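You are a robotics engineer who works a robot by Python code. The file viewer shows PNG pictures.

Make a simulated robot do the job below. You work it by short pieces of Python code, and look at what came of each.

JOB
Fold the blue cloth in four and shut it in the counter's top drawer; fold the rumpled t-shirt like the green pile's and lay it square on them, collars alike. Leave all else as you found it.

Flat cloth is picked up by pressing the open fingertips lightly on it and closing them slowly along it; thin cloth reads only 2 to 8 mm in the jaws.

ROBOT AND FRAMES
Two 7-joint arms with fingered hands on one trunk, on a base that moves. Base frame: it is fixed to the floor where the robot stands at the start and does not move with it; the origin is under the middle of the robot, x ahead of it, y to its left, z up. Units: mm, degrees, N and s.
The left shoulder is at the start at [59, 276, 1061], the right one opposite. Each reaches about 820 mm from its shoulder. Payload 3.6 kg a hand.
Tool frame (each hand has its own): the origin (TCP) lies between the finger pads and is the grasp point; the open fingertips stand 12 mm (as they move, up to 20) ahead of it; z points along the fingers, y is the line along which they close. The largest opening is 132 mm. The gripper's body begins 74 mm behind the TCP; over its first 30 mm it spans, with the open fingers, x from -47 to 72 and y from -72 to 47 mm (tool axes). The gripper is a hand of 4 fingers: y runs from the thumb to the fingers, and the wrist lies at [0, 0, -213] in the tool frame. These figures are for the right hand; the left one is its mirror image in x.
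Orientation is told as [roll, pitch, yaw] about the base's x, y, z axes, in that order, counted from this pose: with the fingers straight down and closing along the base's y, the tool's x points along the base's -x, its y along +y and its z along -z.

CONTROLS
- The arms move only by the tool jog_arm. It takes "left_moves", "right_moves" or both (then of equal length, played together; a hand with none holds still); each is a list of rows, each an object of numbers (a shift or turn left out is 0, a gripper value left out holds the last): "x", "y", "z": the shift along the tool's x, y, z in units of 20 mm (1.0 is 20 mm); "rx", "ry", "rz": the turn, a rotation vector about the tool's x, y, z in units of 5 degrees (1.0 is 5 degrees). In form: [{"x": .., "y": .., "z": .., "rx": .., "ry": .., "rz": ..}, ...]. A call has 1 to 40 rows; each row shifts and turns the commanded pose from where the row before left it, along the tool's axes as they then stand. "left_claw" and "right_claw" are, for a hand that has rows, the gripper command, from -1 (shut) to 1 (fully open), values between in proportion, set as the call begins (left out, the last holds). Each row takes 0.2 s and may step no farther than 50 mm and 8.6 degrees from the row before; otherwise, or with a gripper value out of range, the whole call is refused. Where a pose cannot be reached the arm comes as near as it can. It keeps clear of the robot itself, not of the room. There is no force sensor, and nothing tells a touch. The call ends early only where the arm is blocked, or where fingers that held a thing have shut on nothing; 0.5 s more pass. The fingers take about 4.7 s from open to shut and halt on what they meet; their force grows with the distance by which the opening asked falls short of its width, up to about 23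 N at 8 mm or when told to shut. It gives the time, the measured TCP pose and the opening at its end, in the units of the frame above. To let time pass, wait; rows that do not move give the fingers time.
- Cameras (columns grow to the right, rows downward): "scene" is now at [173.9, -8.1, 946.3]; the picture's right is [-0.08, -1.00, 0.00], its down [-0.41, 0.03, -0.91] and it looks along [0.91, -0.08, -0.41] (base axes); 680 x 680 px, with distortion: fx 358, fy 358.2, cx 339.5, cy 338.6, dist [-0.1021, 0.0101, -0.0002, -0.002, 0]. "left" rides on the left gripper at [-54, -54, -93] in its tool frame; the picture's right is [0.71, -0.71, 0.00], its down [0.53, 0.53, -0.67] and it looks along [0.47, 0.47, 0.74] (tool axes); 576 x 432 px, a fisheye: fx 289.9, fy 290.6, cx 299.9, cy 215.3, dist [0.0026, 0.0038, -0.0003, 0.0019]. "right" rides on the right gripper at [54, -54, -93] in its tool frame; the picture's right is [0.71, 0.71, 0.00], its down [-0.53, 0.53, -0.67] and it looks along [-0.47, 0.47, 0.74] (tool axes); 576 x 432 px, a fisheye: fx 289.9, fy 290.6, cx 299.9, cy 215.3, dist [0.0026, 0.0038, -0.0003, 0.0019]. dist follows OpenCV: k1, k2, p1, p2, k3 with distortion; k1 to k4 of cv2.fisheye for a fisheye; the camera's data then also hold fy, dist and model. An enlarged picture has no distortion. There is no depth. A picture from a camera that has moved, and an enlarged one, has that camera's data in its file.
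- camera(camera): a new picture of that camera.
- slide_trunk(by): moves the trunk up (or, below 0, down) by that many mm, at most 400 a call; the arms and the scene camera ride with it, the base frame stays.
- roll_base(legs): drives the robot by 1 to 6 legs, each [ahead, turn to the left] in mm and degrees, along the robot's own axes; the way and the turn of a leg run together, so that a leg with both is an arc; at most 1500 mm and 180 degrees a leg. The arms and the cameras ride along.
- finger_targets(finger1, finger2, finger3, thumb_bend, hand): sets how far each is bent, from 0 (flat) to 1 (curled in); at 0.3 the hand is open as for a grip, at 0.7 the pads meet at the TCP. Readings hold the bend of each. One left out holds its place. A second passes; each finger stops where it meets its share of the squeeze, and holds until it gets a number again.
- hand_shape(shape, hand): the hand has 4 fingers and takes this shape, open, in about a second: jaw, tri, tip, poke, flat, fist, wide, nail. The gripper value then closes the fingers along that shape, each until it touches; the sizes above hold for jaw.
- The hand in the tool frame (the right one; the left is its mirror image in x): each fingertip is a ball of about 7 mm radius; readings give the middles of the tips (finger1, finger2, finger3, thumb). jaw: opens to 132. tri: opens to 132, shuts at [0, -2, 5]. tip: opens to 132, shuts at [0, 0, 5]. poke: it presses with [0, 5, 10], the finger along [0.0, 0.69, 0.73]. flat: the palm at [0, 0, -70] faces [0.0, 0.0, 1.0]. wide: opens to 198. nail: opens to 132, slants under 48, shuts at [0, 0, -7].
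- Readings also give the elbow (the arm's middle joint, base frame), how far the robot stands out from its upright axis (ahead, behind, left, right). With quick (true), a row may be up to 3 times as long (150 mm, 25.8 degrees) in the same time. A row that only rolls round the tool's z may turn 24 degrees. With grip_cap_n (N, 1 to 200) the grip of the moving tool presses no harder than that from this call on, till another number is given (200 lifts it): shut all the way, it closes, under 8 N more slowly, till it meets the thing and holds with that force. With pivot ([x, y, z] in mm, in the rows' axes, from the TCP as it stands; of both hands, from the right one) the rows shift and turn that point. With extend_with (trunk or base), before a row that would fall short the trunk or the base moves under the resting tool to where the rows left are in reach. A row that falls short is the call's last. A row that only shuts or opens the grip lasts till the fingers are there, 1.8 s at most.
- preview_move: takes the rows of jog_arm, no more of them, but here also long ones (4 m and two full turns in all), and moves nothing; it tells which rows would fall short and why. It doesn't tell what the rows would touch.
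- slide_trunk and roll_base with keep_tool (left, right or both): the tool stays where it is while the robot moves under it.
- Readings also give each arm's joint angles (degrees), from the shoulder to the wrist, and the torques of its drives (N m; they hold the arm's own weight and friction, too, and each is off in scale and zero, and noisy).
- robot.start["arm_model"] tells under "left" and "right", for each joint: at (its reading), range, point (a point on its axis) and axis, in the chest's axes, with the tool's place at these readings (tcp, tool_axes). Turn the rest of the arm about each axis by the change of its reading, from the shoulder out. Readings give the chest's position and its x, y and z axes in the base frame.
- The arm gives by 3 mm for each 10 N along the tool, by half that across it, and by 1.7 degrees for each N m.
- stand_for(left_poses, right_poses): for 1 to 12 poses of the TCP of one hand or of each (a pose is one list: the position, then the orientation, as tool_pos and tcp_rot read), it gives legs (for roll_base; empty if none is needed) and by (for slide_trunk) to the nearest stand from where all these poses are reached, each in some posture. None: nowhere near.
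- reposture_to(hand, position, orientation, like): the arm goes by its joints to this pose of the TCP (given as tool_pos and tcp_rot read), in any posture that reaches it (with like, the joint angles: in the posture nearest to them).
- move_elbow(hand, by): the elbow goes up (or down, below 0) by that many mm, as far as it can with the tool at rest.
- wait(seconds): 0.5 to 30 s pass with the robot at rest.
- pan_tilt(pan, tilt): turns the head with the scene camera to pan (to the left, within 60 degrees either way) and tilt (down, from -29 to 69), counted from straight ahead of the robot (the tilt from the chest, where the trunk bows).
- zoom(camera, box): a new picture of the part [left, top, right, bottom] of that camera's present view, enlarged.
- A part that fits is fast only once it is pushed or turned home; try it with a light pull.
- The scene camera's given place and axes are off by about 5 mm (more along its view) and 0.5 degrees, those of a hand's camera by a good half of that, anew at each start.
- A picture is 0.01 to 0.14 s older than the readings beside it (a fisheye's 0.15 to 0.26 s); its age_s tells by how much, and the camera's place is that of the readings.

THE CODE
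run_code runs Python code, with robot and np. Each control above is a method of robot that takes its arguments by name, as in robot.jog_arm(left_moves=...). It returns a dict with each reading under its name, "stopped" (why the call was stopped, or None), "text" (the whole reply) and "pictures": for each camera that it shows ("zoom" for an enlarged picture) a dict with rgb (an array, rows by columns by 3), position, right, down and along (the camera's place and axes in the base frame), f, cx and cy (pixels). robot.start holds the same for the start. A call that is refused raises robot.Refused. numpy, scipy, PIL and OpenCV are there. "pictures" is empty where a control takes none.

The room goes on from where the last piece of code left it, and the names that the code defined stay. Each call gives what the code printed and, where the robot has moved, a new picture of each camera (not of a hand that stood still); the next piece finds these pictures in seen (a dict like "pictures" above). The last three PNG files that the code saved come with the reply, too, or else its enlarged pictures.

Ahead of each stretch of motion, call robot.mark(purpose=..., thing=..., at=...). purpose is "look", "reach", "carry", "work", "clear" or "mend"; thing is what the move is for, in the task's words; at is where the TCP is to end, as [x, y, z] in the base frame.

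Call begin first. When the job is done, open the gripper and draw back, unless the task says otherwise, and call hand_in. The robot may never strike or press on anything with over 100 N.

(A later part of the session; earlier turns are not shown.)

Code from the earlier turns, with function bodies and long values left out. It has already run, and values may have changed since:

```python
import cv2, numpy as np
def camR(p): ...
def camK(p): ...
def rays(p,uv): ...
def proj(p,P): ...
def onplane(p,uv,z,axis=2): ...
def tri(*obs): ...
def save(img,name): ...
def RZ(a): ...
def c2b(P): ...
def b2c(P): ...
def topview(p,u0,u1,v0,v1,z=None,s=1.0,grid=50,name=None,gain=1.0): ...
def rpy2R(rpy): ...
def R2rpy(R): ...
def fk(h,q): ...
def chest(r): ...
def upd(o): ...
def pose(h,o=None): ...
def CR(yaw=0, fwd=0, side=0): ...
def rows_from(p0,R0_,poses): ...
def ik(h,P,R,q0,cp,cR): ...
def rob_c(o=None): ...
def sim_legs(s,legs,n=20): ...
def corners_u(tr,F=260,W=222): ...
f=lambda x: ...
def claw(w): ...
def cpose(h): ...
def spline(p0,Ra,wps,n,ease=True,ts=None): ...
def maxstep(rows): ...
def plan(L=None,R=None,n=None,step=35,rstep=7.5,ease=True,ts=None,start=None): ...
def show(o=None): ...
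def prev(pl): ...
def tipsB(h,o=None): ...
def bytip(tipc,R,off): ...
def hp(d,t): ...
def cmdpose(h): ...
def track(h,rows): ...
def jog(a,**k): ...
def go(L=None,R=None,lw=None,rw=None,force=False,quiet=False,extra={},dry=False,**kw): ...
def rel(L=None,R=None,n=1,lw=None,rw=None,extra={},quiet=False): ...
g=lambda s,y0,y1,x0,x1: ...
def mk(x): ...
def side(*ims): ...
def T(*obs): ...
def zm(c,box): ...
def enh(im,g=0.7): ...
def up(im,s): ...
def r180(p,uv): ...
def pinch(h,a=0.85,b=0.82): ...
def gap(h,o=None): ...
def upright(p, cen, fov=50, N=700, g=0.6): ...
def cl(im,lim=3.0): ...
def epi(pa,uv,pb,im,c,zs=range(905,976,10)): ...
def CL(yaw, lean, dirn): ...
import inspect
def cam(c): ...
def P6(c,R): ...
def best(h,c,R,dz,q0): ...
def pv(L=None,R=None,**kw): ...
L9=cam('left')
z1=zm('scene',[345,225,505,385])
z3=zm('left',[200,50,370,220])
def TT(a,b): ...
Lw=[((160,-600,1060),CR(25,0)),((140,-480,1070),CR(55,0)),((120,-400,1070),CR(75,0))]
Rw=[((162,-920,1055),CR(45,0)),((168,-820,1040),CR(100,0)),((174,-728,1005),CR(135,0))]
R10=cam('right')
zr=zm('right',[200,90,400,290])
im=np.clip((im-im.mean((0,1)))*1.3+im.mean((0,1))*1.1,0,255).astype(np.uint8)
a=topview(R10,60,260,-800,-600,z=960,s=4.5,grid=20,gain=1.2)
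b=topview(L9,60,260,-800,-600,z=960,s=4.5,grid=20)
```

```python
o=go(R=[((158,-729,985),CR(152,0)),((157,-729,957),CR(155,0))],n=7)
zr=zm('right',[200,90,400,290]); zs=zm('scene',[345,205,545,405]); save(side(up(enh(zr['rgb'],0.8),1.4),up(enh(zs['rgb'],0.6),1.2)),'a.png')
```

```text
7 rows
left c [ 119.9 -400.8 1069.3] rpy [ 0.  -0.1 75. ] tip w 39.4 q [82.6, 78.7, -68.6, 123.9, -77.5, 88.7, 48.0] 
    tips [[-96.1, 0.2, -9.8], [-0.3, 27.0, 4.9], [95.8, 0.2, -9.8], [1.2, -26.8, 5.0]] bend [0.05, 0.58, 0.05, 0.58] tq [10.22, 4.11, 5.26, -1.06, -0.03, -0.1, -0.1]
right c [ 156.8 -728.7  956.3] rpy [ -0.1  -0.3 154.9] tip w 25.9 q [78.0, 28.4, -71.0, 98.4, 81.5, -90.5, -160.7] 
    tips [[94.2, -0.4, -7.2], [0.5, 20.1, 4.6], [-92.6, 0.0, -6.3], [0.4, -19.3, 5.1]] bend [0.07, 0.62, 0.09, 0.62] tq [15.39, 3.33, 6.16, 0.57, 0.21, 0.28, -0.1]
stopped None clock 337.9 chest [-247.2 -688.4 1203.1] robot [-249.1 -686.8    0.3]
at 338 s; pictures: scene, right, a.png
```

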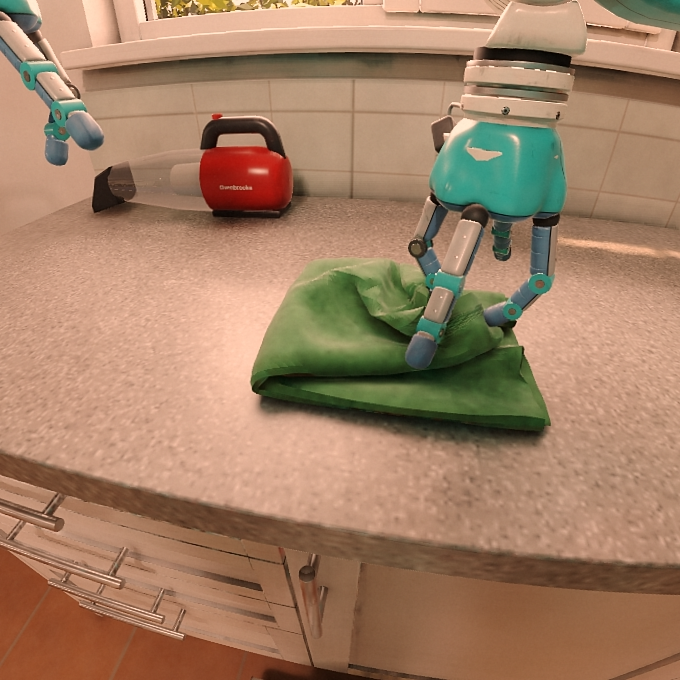

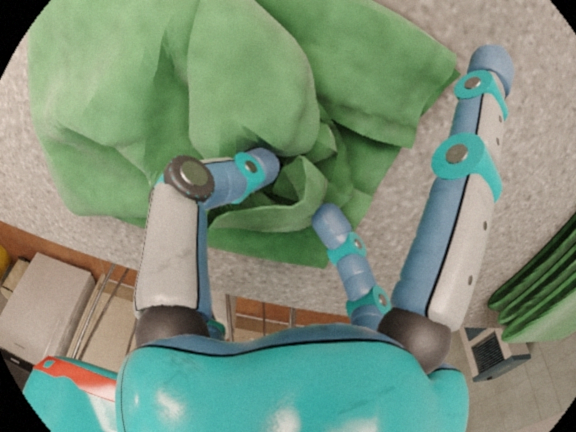

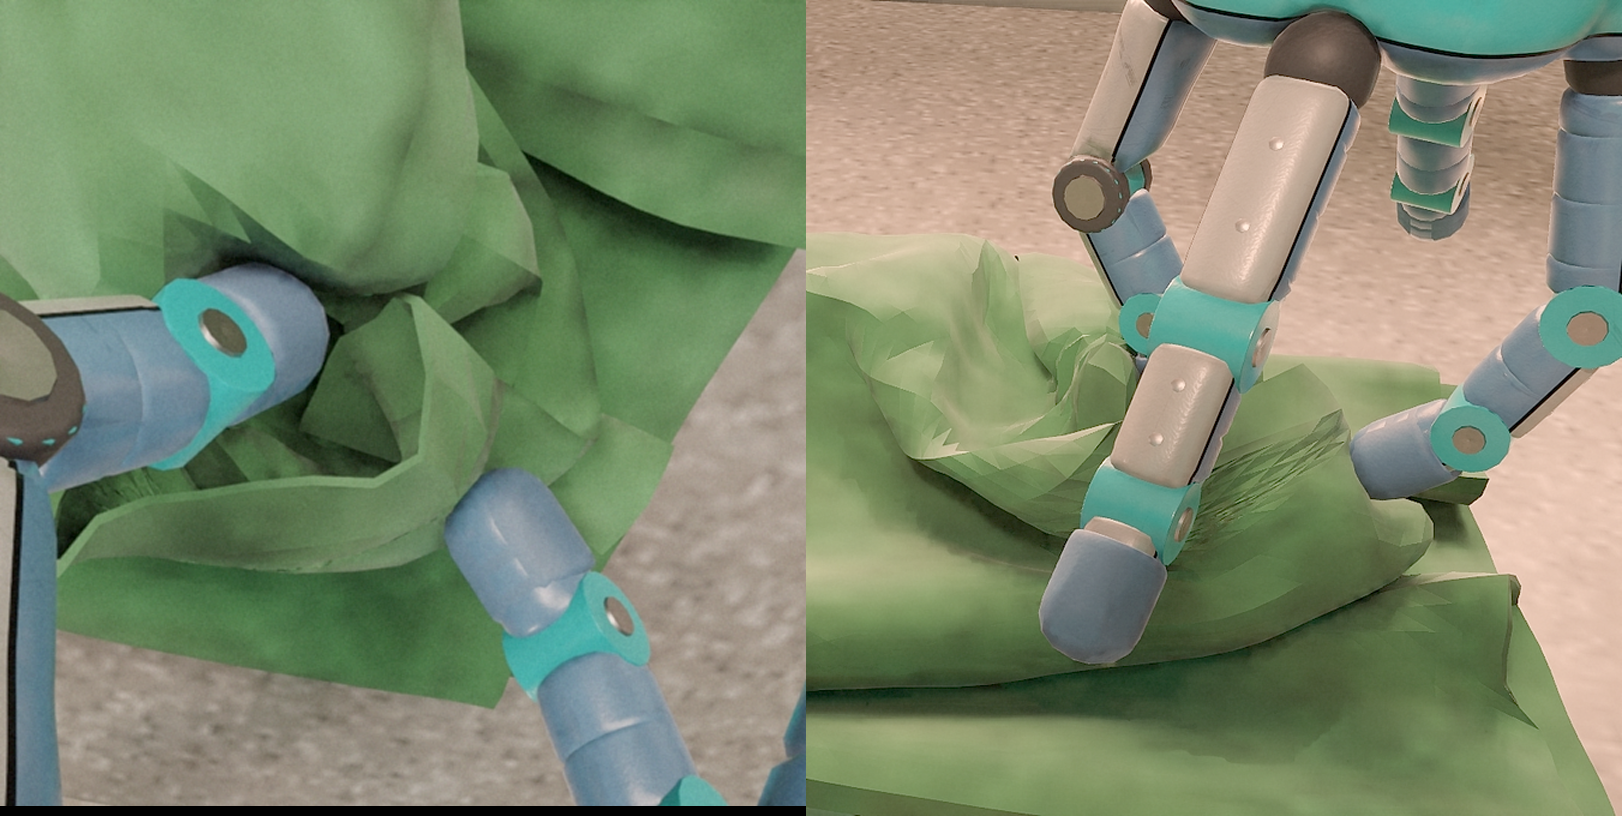

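```python
rel(R=[3,-1,0],n=4,rw=8,quiet=True)
pinch('right'); print(gap('right'))
if gap('right')[0]>10:
    robot.mark(purpose='mend',thing="t-shirt: draw the near neck point out",at=c2b([118,-764,952]).round().tolist())
    o=go(R=[((150,-740,972),CR(140,-2)),((133,-757,970),CR(108,-6)),((118,-765,954),CR(82,-12))],n=12)
    print(gap('right'))
zr=zm('right',[140,60,400,320]); zs=zm('scene',[300,190,580,470]); save(side(up(enh(zr['rgb'],0.8),1.5),up(enh(zs['rgb'],0.6),1.27)),'a.png')
```

```text
(13.1, [-0.4, 2.0, 2.6])
12 rows
left c [ 120.  -400.6 1069.6] rpy [ 0.  -0.1 75. ] tip w 39.4 q [82.6, 78.7, -68.6, 123.9, -77.4, 88.7, 48.0] 
    tips [[-96.1, 0.2, -9.8], [-0.3, 27.0, 4.9], [95.8, 0.2, -9.8], [1.2, -26.8, 5.0]] bend [0.05, 0.58, 0.05, 0.58] tq [10.03, 3.55, 5.47, -1.77, -0.02, -0.13, -0.09]
right c [ 117.6 -764.9  953.1] rpy [11.8  1.5 82.3] fingers w 85.3 q [73.0, 33.1, -67.8, 101.9, 90.5, -94.4, -90.1] 
    tips [[99.3, 0.4, -11.7], [0.0, 10.6, 2.6], [-94.3, -0.4, -9.9], [0.2, -2.7, 2.3]] bend [0.0, 0.7, 0.07, 0.68] tq [15.22, 3.26, 6.42, 0.91, 0.37, 0.27, -0.13]
stopped None clock 344.1 chest [-247.4 -688.5 1202.7] robot [-249.1 -686.8    0.3]
(13.3, [0.1, 4.0, 2.4])
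at 344 s; pictures: scene, right, a.png
```

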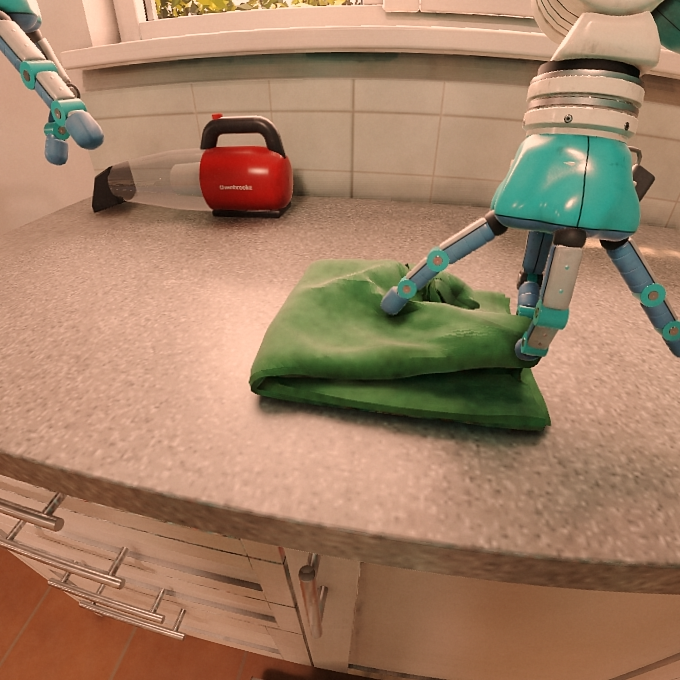

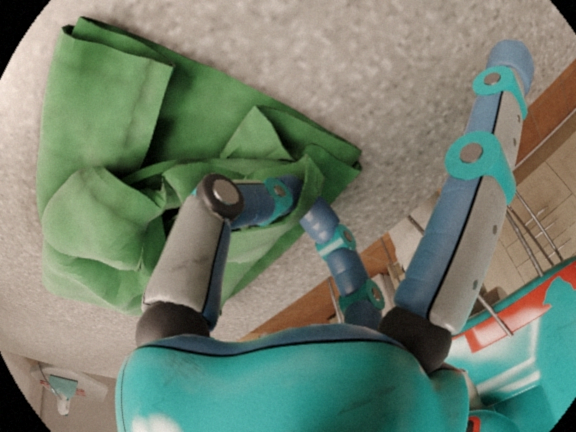

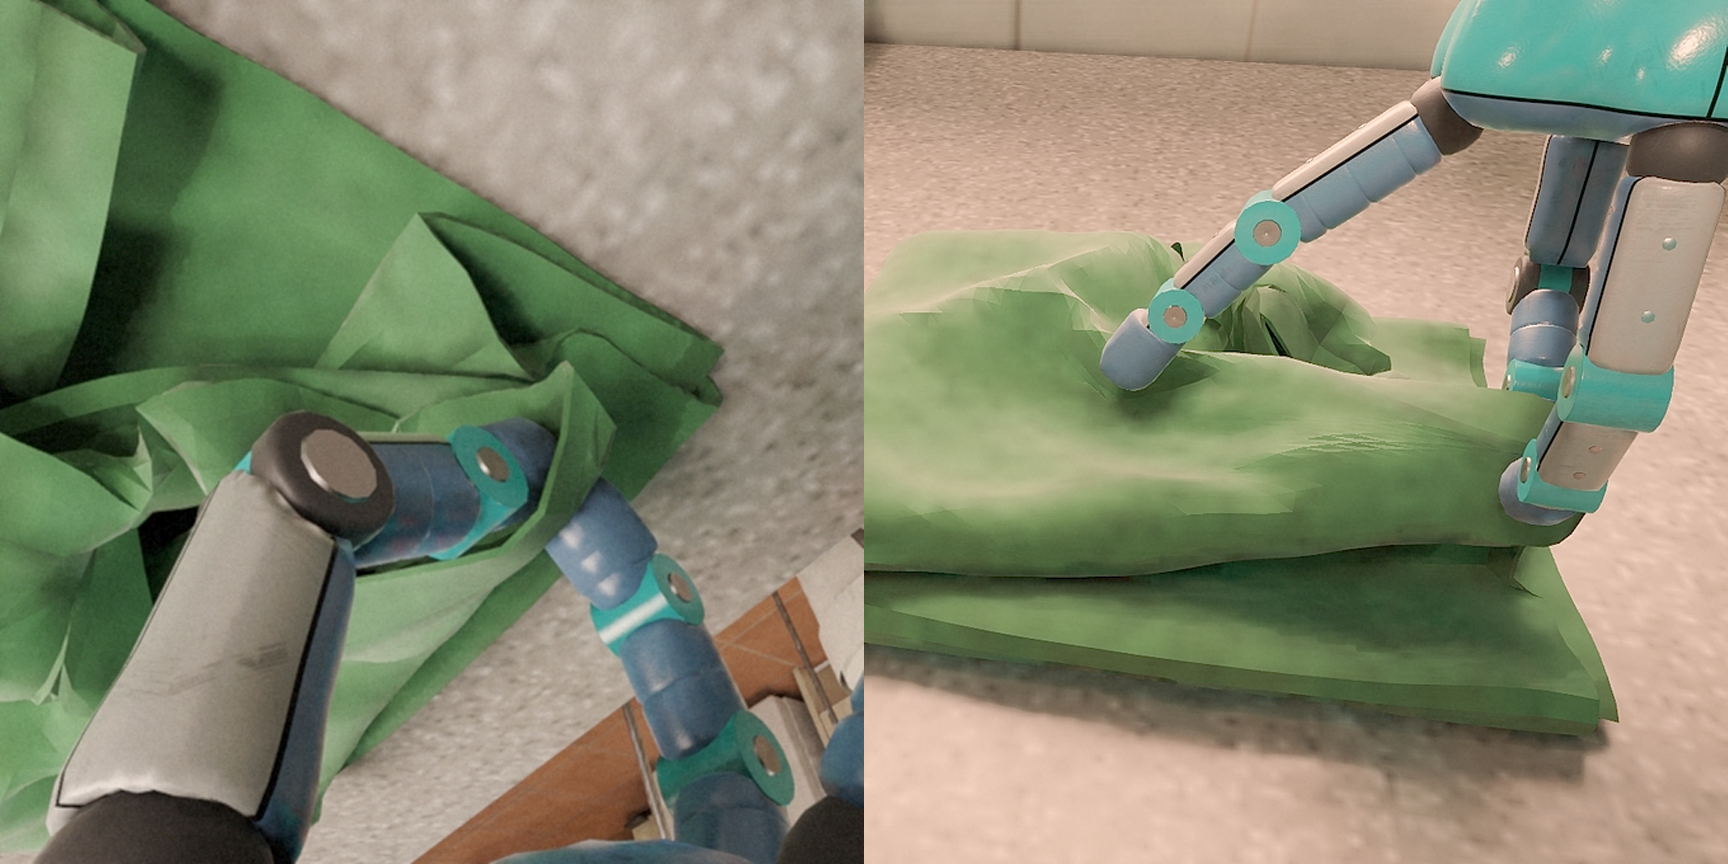

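```python
o=go(R=[((108,-766,950),CR(82,-14))],n=3,quiet=True)
rel(R=[0,0,0],n=2,rw=22,quiet=True)
robot.mark(purpose='mend',thing="t-shirt: far neck point",at=c2b([172,-692,970]).round().tolist())
o=go(R=[((116,-766,975),CR(82,-8)),((145,-735,1010),CR(70,-2)),((172,-700,1020),CR(55,0))],rw=28,n=9)
R11=cam('right')
zr=zm('right',[180,50,400,270]); z1=zm('scene',[345,215,525,395]); save(up(enh(zr['rgb'],0.75),2),'a.png'); save(up(enh(z1['rgb'],0.6),1.6),'b.png')
a=topview(R11,50,270,-820,-560,z=950,s=4.2,grid=20,gain=1.3); save(a,'c.png')
```

```text
9 rows
left c [ 120.1 -400.5 1069.5] rpy [ 0.  -0.1 75. ] tip w 39.4 q [82.6, 78.7, -68.6, 123.9, -77.4, 88.7, 48.0] 
    tips [[-96.1, 0.2, -9.8], [-0.3, 27.0, 4.9], [95.8, 0.2, -9.8], [1.2, -26.8, 5.0]] bend [0.05, 0.58, 0.05, 0.58] tq [10.48, 4.07, 5.1, -1.73, -0.04, -0.05, -0.07]
right c [ 172.3 -700.  1019.3] rpy [-0.1 -0.1 55.1] tip w 25.6 q [84.5, 24.1, -65.6, 91.1, 86.0, -96.6, -62.4] 
    tips [[95.2, -0.2, -7.2], [-0.1, 21.0, 5.9], [-95.7, 0.1, -9.6], [-0.7, -19.9, 4.8]] bend [0.06, 0.61, 0.05, 0.63] tq [15.79, 3.98, 6.15, 0.0, 0.22, 0.28, -0.15]
stopped None clock 348.3 chest [-247.2 -688.4 1202.7] robot [-249.1 -686.8    0.3]
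at 348 s; pictures: scene, right, a.png, b.png, c.png
```

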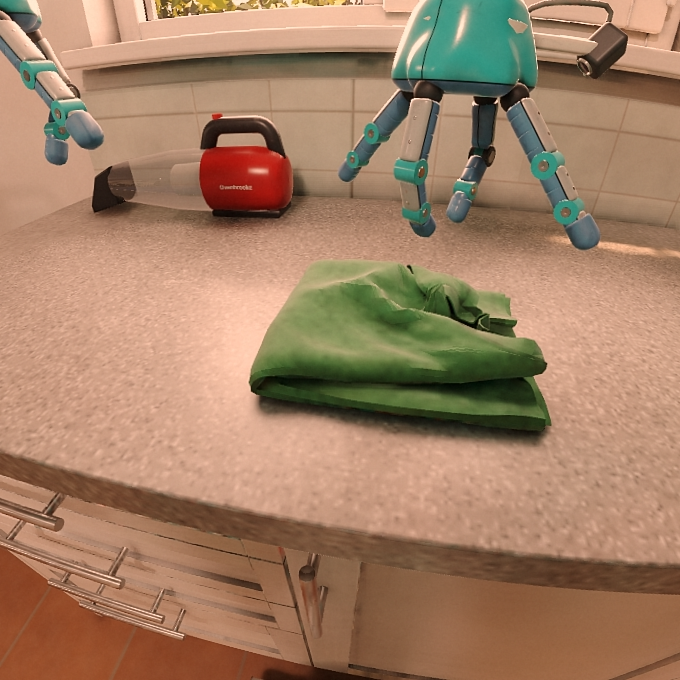

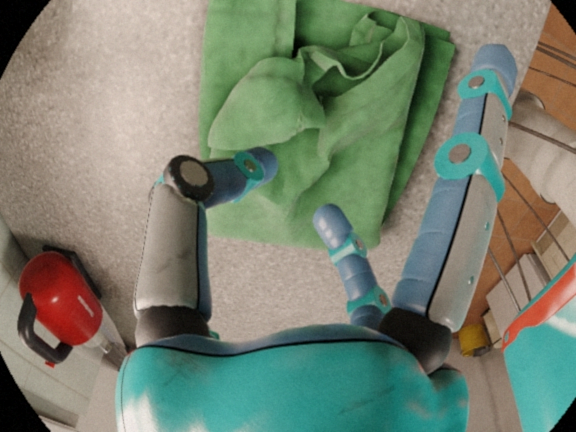

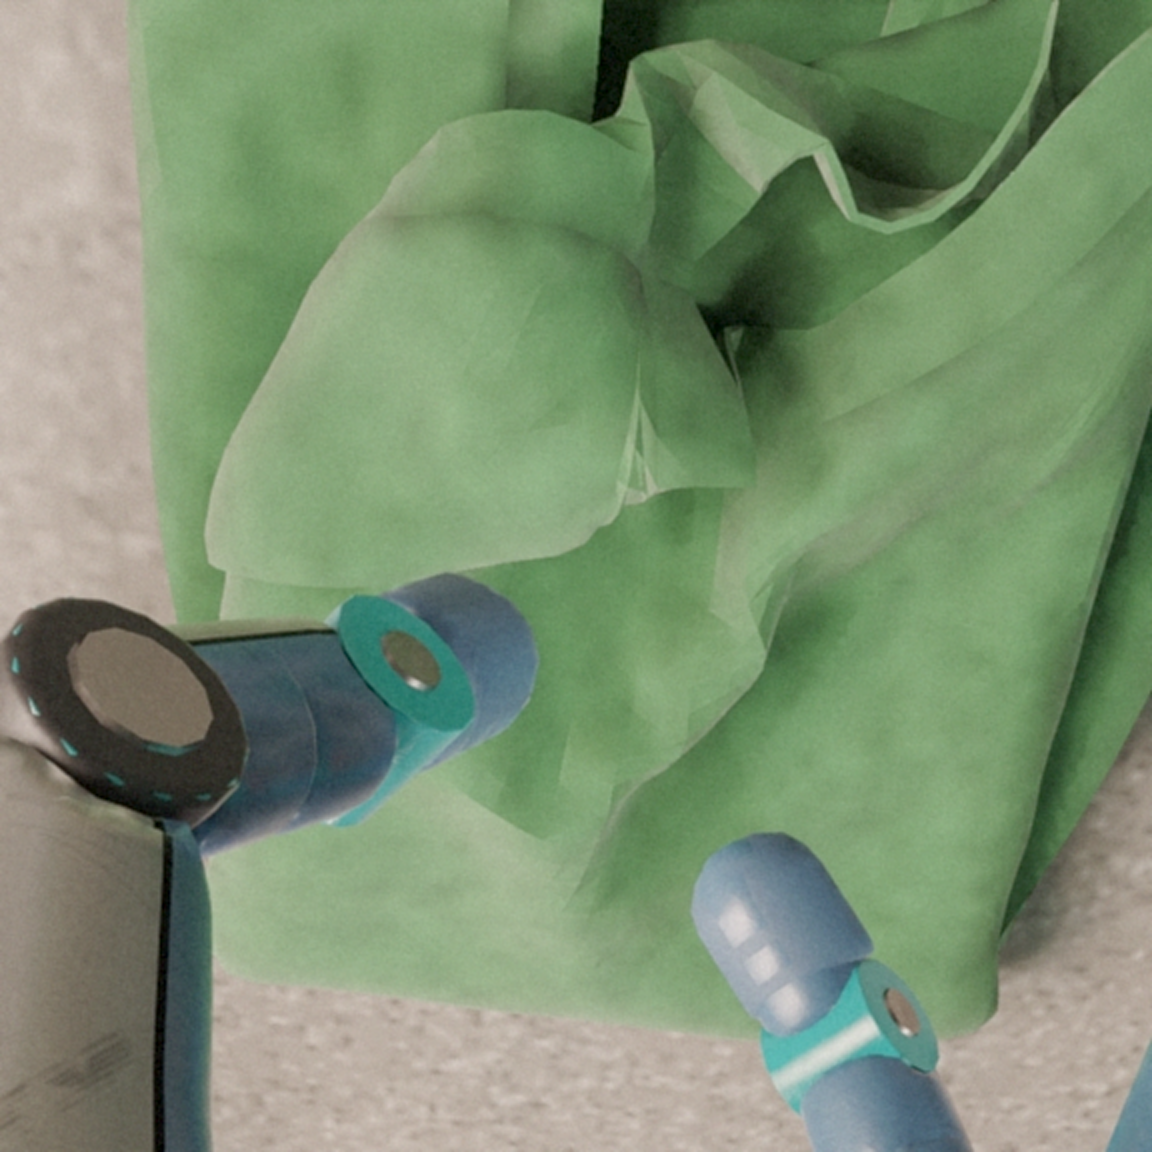

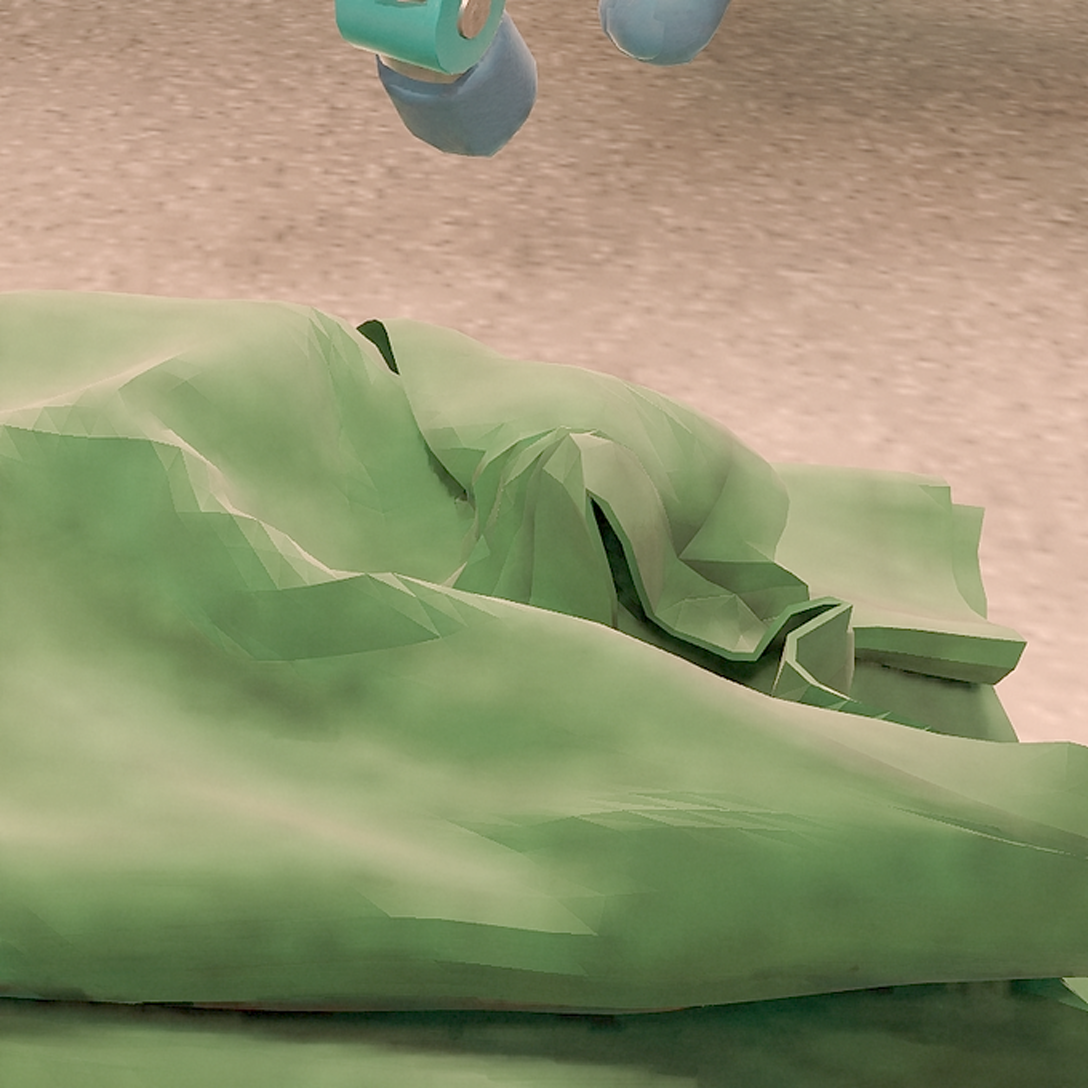

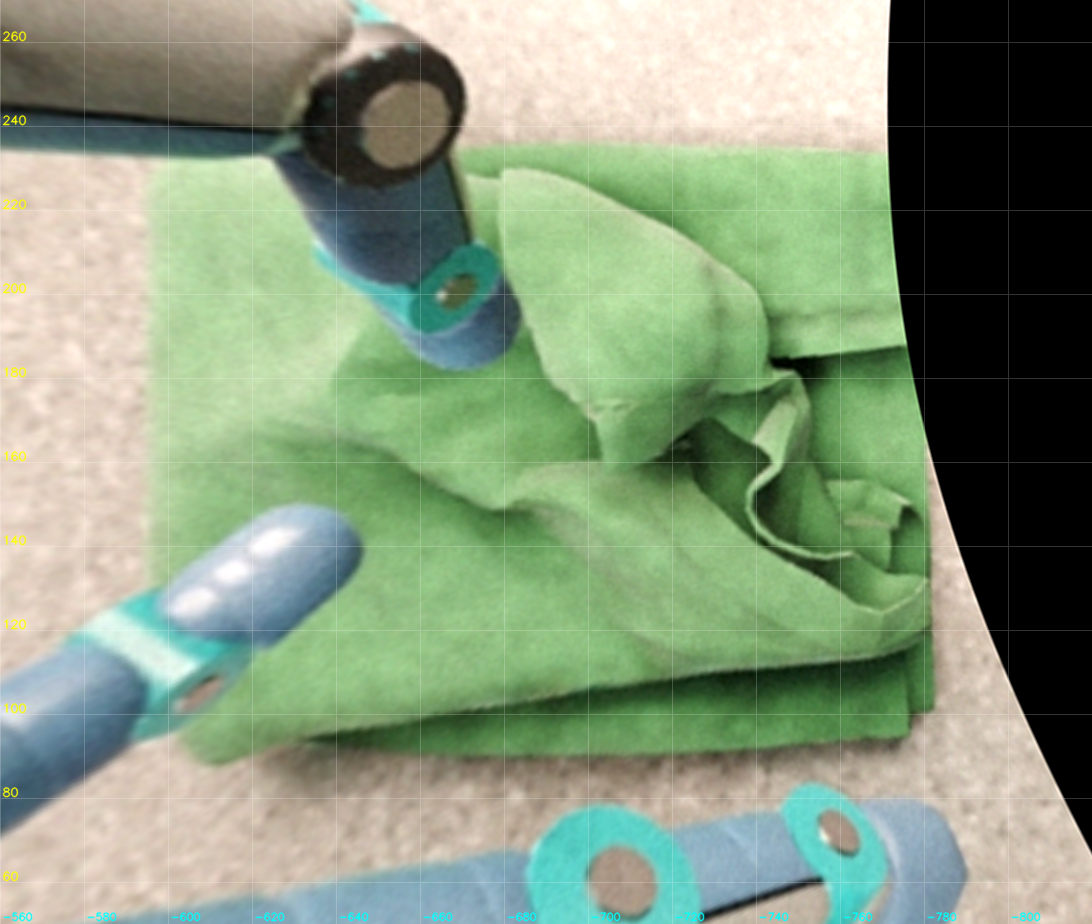

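```python
def TT(a,b): return T((z1,(a[0]/1.6,a[1]/1.6)),(zr,(b[0]/2,b[1]/2)))
for n,a,b in [('peak',(565,430),(640,495)),('N1',(592,497),(752,485)),('N1b',(580,440),(752,485)),('far corner',(372,322),(210,555)),('band',(755,660),(760,190)),('band2',(830,602),(820,152)),('crease',(682,556),(645,265)),('edge',(480,465),(600,525))]:
    print(n,TT(a,b))
```

```text
peak (array([ 172., -706.,  963.]), [0.1, 0.1])
N1 (array([ 159., -709.,  961.]), [0.2, 0.2])
N1b (array([ 160., -709.,  967.]), [2.4, 2.4])
far corner (array([ 229., -681.,  951.]), [0.4, 0.4])
band (array([ 163., -736.,  936.]), [0.3, 0.3])
band2 (array([ 159., -743.,  948.]), [1.0, 1.0])
crease (array([ 176., -726.,  944.]), [0.7, 0.7])
edge (array([ 176., -697.,  955.]), [0.4, 0.4])
at 348 s; pictures: none, as the robot has not moved
```

```python
o=go(R=[((170,-706,990),CR(15,0)),((169,-706,957),CR(5,0))],rw=26,n=9)
zr=zm('right',[200,90,400,290]); zs=zm('scene',[345,205,545,405]); save(side(up(enh(zr['rgb'],0.8),1.4),up(enh(zs['rgb'],0.6),1.2)),'a.png')
```

```text
9 rows
left c [ 120.1 -400.4 1069.5] rpy [ 0.  -0.1 75. ] tip w 39.4 q [82.7, 78.7, -68.6, 123.9, -77.4, 88.7, 48.0] 
    tips [[-96.1, 0.2, -9.8], [-0.3, 27.0, 4.9], [95.8, 0.2, -9.8], [1.2, -26.8, 5.0]] bend [0.05, 0.58, 0.05, 0.58] tq [10.59, 3.83, 4.99, -1.9, -0.05, -0.13, -0.1]
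right c [ 169.1 -706.3  956.4] rpy [0.1 0.2 4.8] tip w 24.8 q [77.8, 23.4, -68.8, 91.8, 79.8, -92.6, -12.9] 
    tips [[95.2, -0.2, -7.2], [0.8, 19.6, 5.7], [-95.7, 0.1, -9.6], [-0.7, -19.9, 4.8]] bend [0.06, 0.62, 0.05, 0.62] tq [15.82, 2.82, 6.0, 1.26, 0.22, 0.23, -0.15]
stopped None clock 350.5 chest [-247.2 -688.3 1202.5] robot [-249.1 -686.8    0.3]
at 351 s; pictures: scene, right, a.png
```

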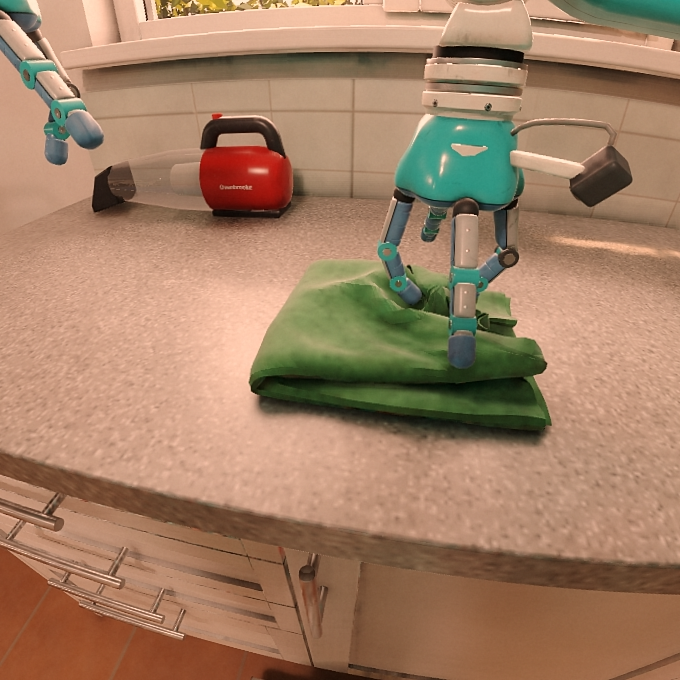

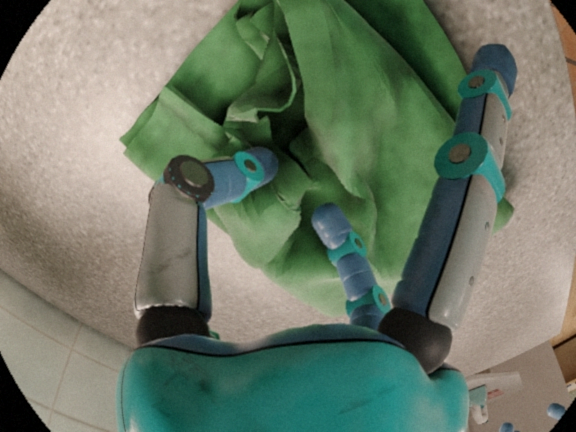

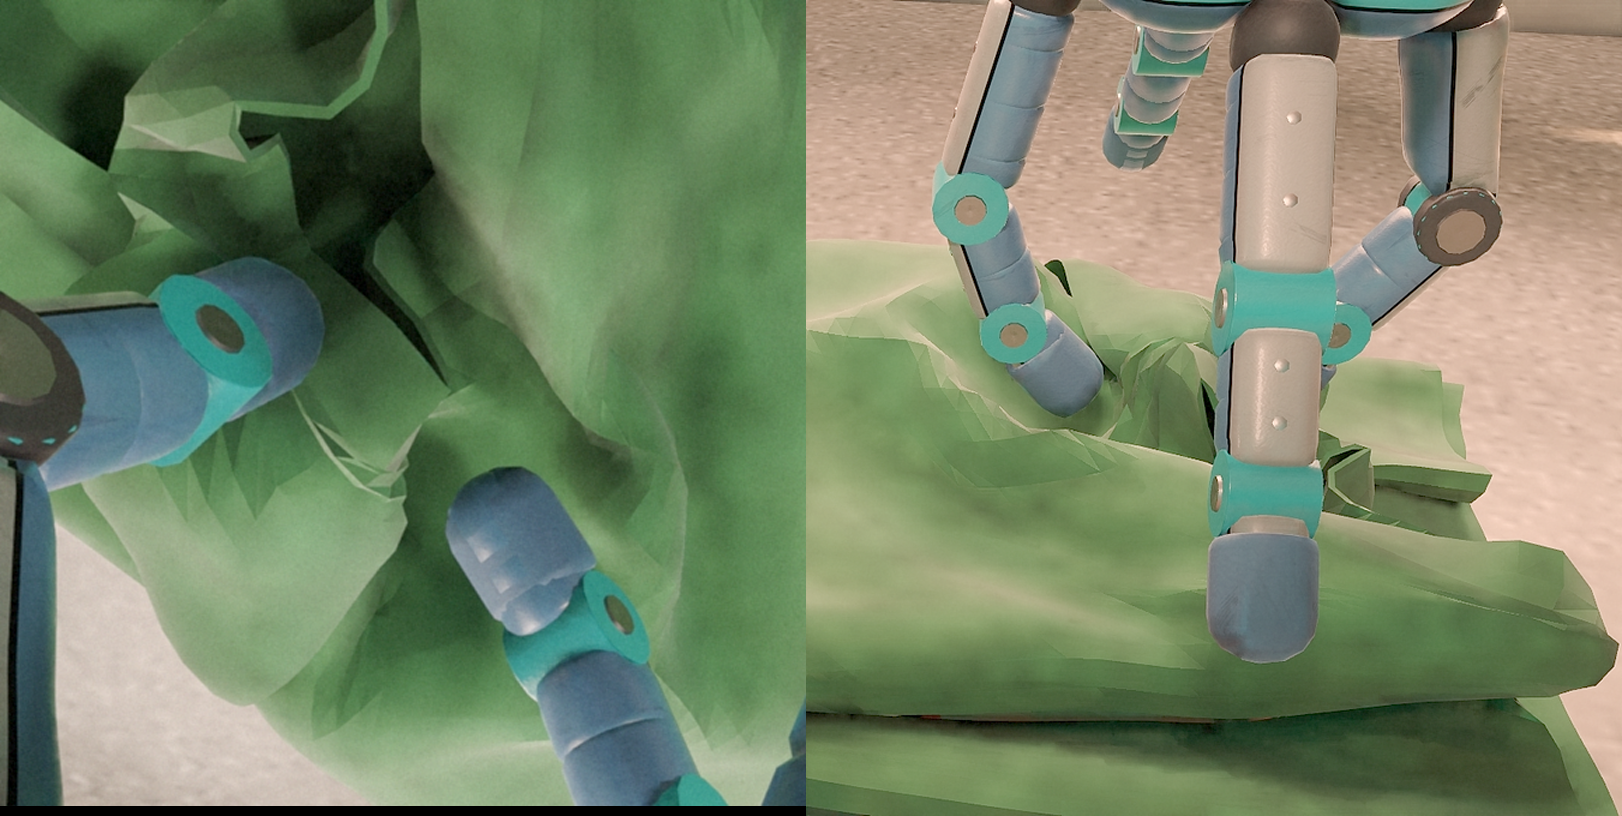

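```python
rel(R=[0,0,-4],n=4,rw=8,quiet=True)
pinch('right'); print(gap('right'))
if gap('right')[0]>10:
    robot.mark(purpose='mend',thing="t-shirt: draw the far neck point out",at=c2b([205,-770,952]).round().tolist())
    o=go(R=[((175,-718,980),CR(8,0,3)),((192,-748,982),CR(14,0,12)),((205,-770,954),CR(20,0,22))],n=11)
    print(gap('right'))
zr=zm('right',[140,60,400,320]); zs=zm('scene',[300,190,580,470]); save(side(up(enh(zr['rgb'],0.8),1.5),up(enh(zs['rgb'],0.6),1.27)),'a.png')
```

```text
(13.5, [-0.2, 2.1, 2.7])
11 rows
left c [ 120.1 -400.6 1069.6] rpy [ 0.  -0.1 75. ] tip w 39.4 q [82.5, 78.7, -68.6, 123.9, -77.6, 88.6, 48.0] 
    tips [[-96.1, 0.2, -9.8], [-0.3, 27.0, 4.9], [95.8, 0.2, -9.8], [1.2, -26.8, 5.0]] bend [0.05, 0.58, 0.05, 0.58] tq [10.3, 4.09, 5.05, -1.56, 0.01, -0.09, -0.1]
right c [ 205.6 -770.4  953.9] rpy [21.  -7.6 18.3] fingers w 83.0 q [63.9, 41.6, -59.0, 99.2, 83.8, -75.1, -44.5] 
    tips [[96.8, 0.4, -10.5], [-0.3, 11.1, 1.4], [-97.3, -0.6, -11.5], [-0.3, -2.4, 2.7]] bend [0.05, 0.69, 0.02, 0.68] tq [14.89, 4.04, 6.22, 1.55, 0.26, 0.48, -0.1]
stopped None clock 355.5 chest [-247.7 -688.4 1203.9] robot [-249.1 -686.8    0.3]
(13.6, [-0.3, 4.4, 2.0])
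at 356 s; pictures: scene, right, a.png
```

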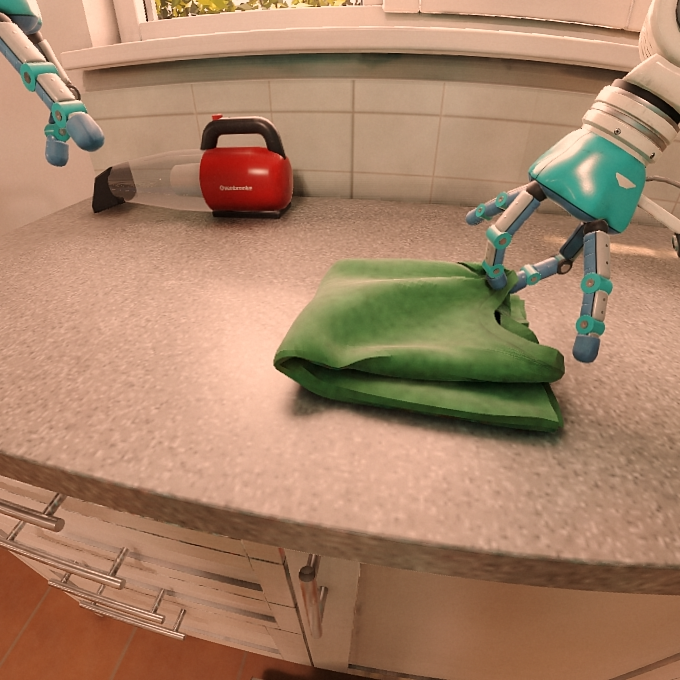

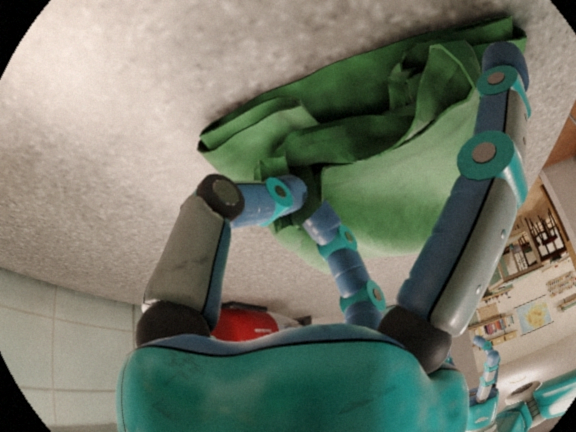

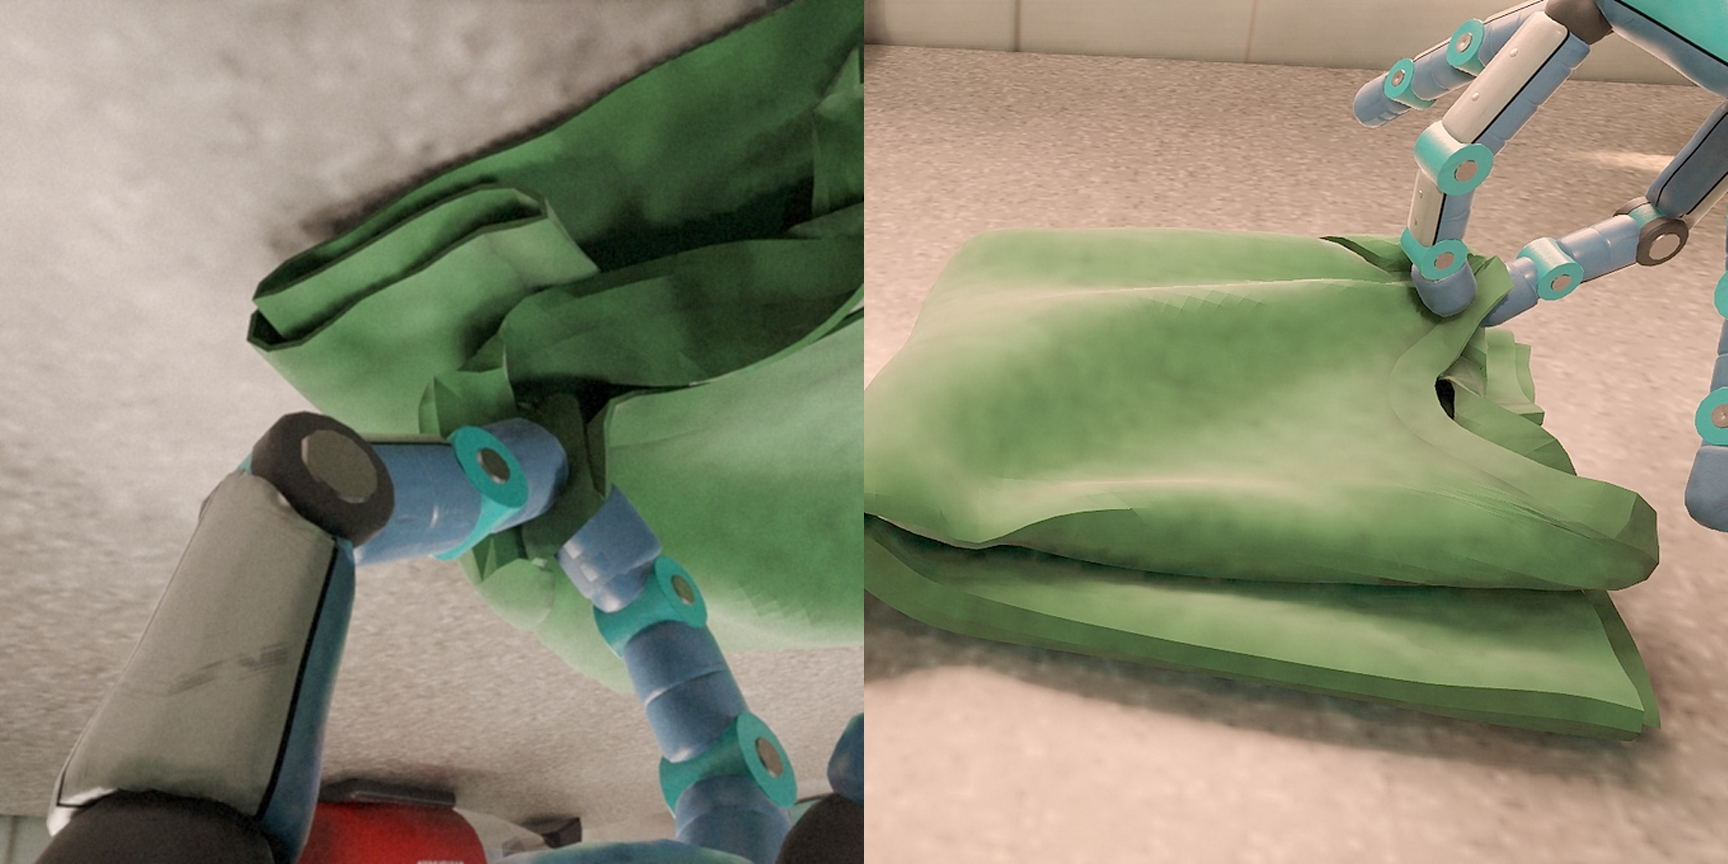

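```python
robot.mark(purpose='clear',thing='t-shirt: let go of the collar',at=c2b([170,-700,1050]).round().tolist())
rel(R=[1,1,-2],n=3,rw=20,quiet=True)
o=go(R=[((208,-780,962),CR(18,0,14)),((200,-775,1005),CR(12,0,6)),((172,-700,1050),CR(0,0,0))],rw=50,n=10)
R12=cam('right'); S12=cam('scene')
zs=zm('scene',[260,190,590,520]); save(up(enh(zs['rgb'],0.6),1.6),'a.png')
a=topview(R12,40,280,-840,-550,z=935,s=3.6,grid=20,gain=1.3); save(a,'c.png')
```

```text
10 rows
left c [ 120.1 -400.4 1069.5] rpy [ 0.  -0.1 75. ] tip w 39.4 q [82.5, 78.7, -68.6, 123.9, -77.6, 88.6, 48.0] 
    tips [[-96.1, 0.2, -9.8], [-0.3, 27.0, 4.9], [95.8, 0.2, -9.8], [1.2, -26.8, 5.0]] bend [0.05, 0.58, 0.05, 0.58] tq [10.34, 4.28, 4.92, -1.97, -0.05, -0.17, -0.14]
right c [ 172.5 -699.8 1049.4] rpy [ 0.3 -0.1  0.1] tip w 50.9 q [86.6, 24.5, -62.9, 90.8, 88.1, -99.2, -7.4] 
    tips [[96.4, 0.8, -9.6], [0.6, 32.3, 5.2], [-95.9, 0.7, -8.9], [0.5, -31.1, 5.0]] bend [0.06, 0.55, 0.06, 0.55] tq [15.75, 3.81, 6.1, 0.46, 0.38, 0.14, -0.11]
stopped None clock 359.2 chest [-247.6 -688.2 1203.9] robot [-249.1 -686.8    0.3]
at 359 s; pictures: scene, right, a.png, c.png
```

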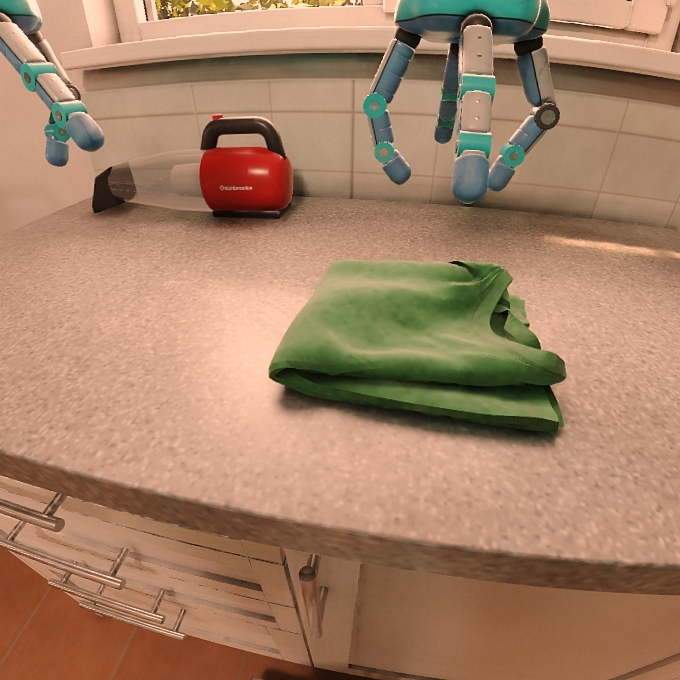

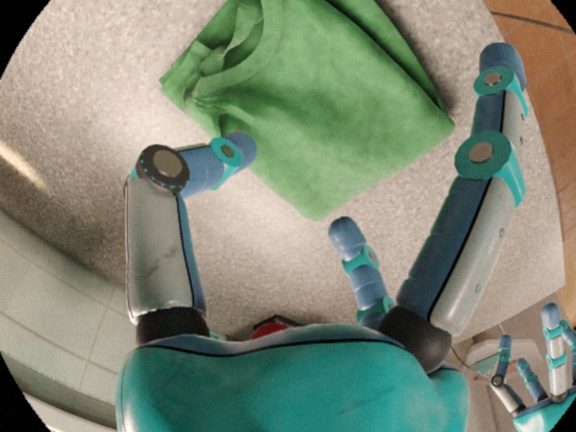

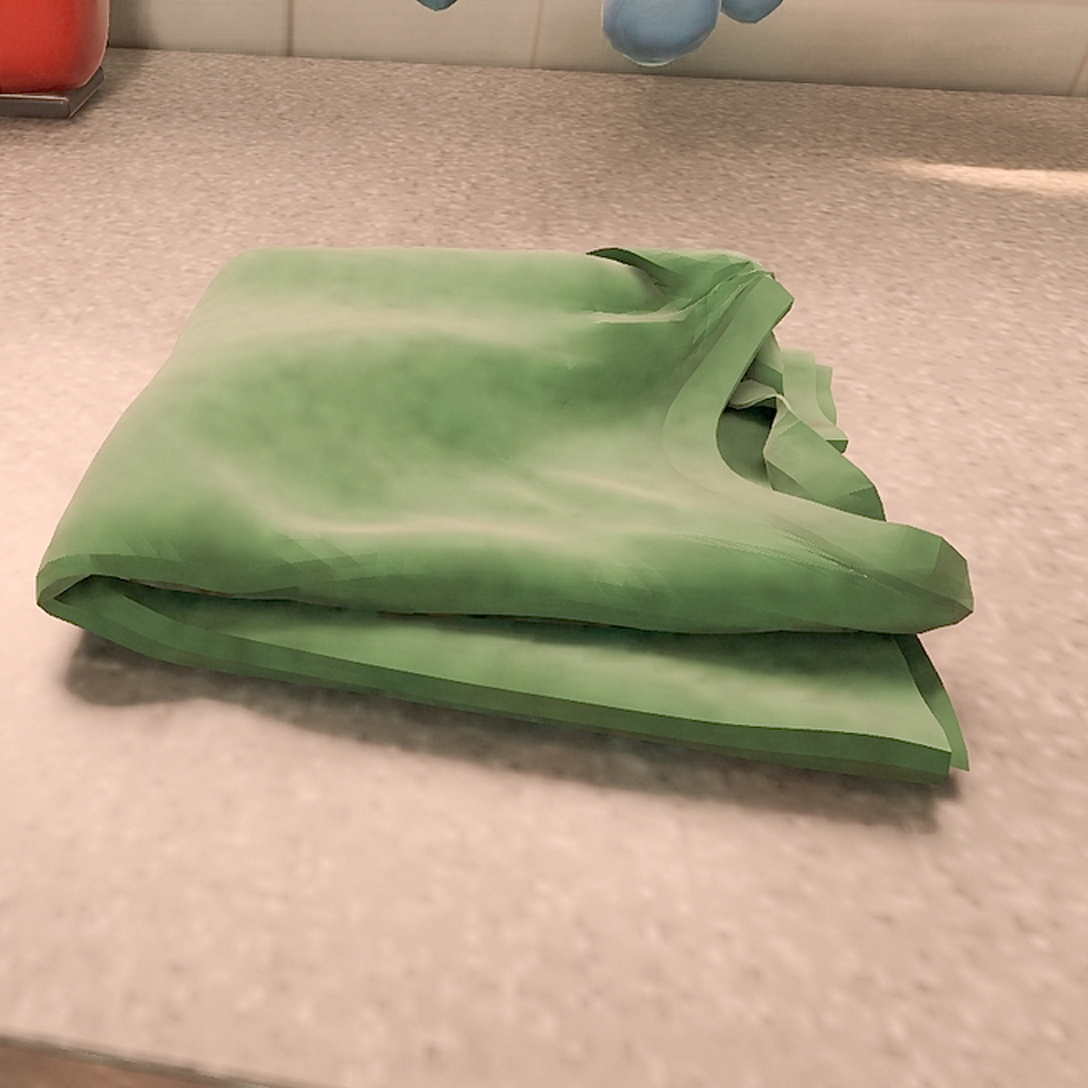

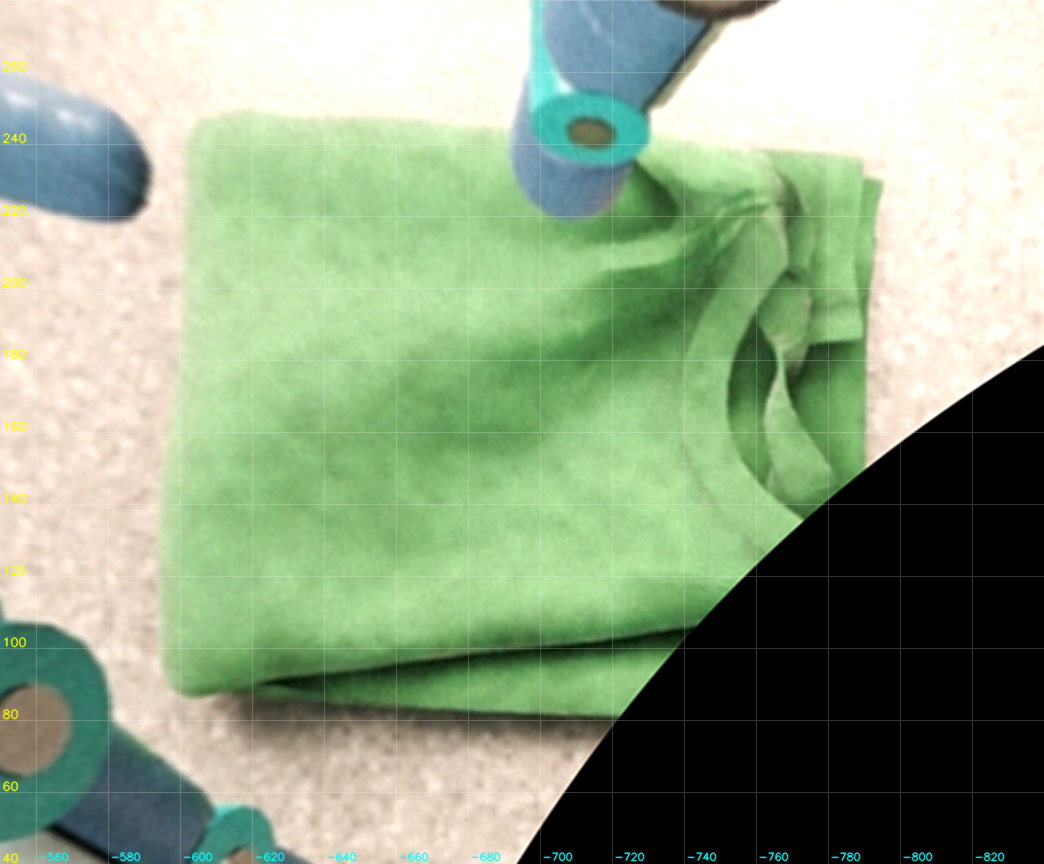

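```python
robot.mark(purpose='reach',thing='folded t-shirt: its spine',at=c2b([165,-616,929]).round().tolist())
RS=CL(-3,16,-93)
Rw=[((167,-630,1000),CL(-2,9,-93)),((165,-612,965),CL(-3,14,-93)),((165,-615,929),RS)]
print(pv(R=Rw))
o=go(R=Rw,rw=46,n=11)
zr=zm('right',[160,60,420,320]); zs=zm('scene',[210,200,450,440]); save(side(up(enh(zr['rgb'],0.8),1.5),up(enh(zs['rgb'],0.6),1.27)),'a.png')
```

```text
["right hand would fall short: row 6 (row 6: the arm would meet the robot's body; short by 16.0 mm and 1.0 degrees; the last pose is in reach with the trunk moved by -50.0 mm; with extend_with the robot looks for a place from which the rows are in reach)"]
NOT MOVED ["right hand would fall short: row 10, 11 (row 10: the arm would meet the robot's body; short by 12.0 mm and 1.0 degrees; the last pose is in reach with the trunk moved by -50.0 mm; with extend_with the robot looks for a place from which the rows are in reach)"]
Traceback (most recent call last):
  File "code153", line 6, in <module>
    o=go(R=Rw,rw=46,n=11)
  File "code42", line 23, in go
    if not force and any('short' in x for x in pv): print('NOT MOVED',pv); raise RuntimeError('out of reach')
                                                                           ^^^^^^^^^^^^^^^^^^^^^^^^^^^^^^^^^^
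RuntimeError: out of reach
at 359 s; pictures: scene
```

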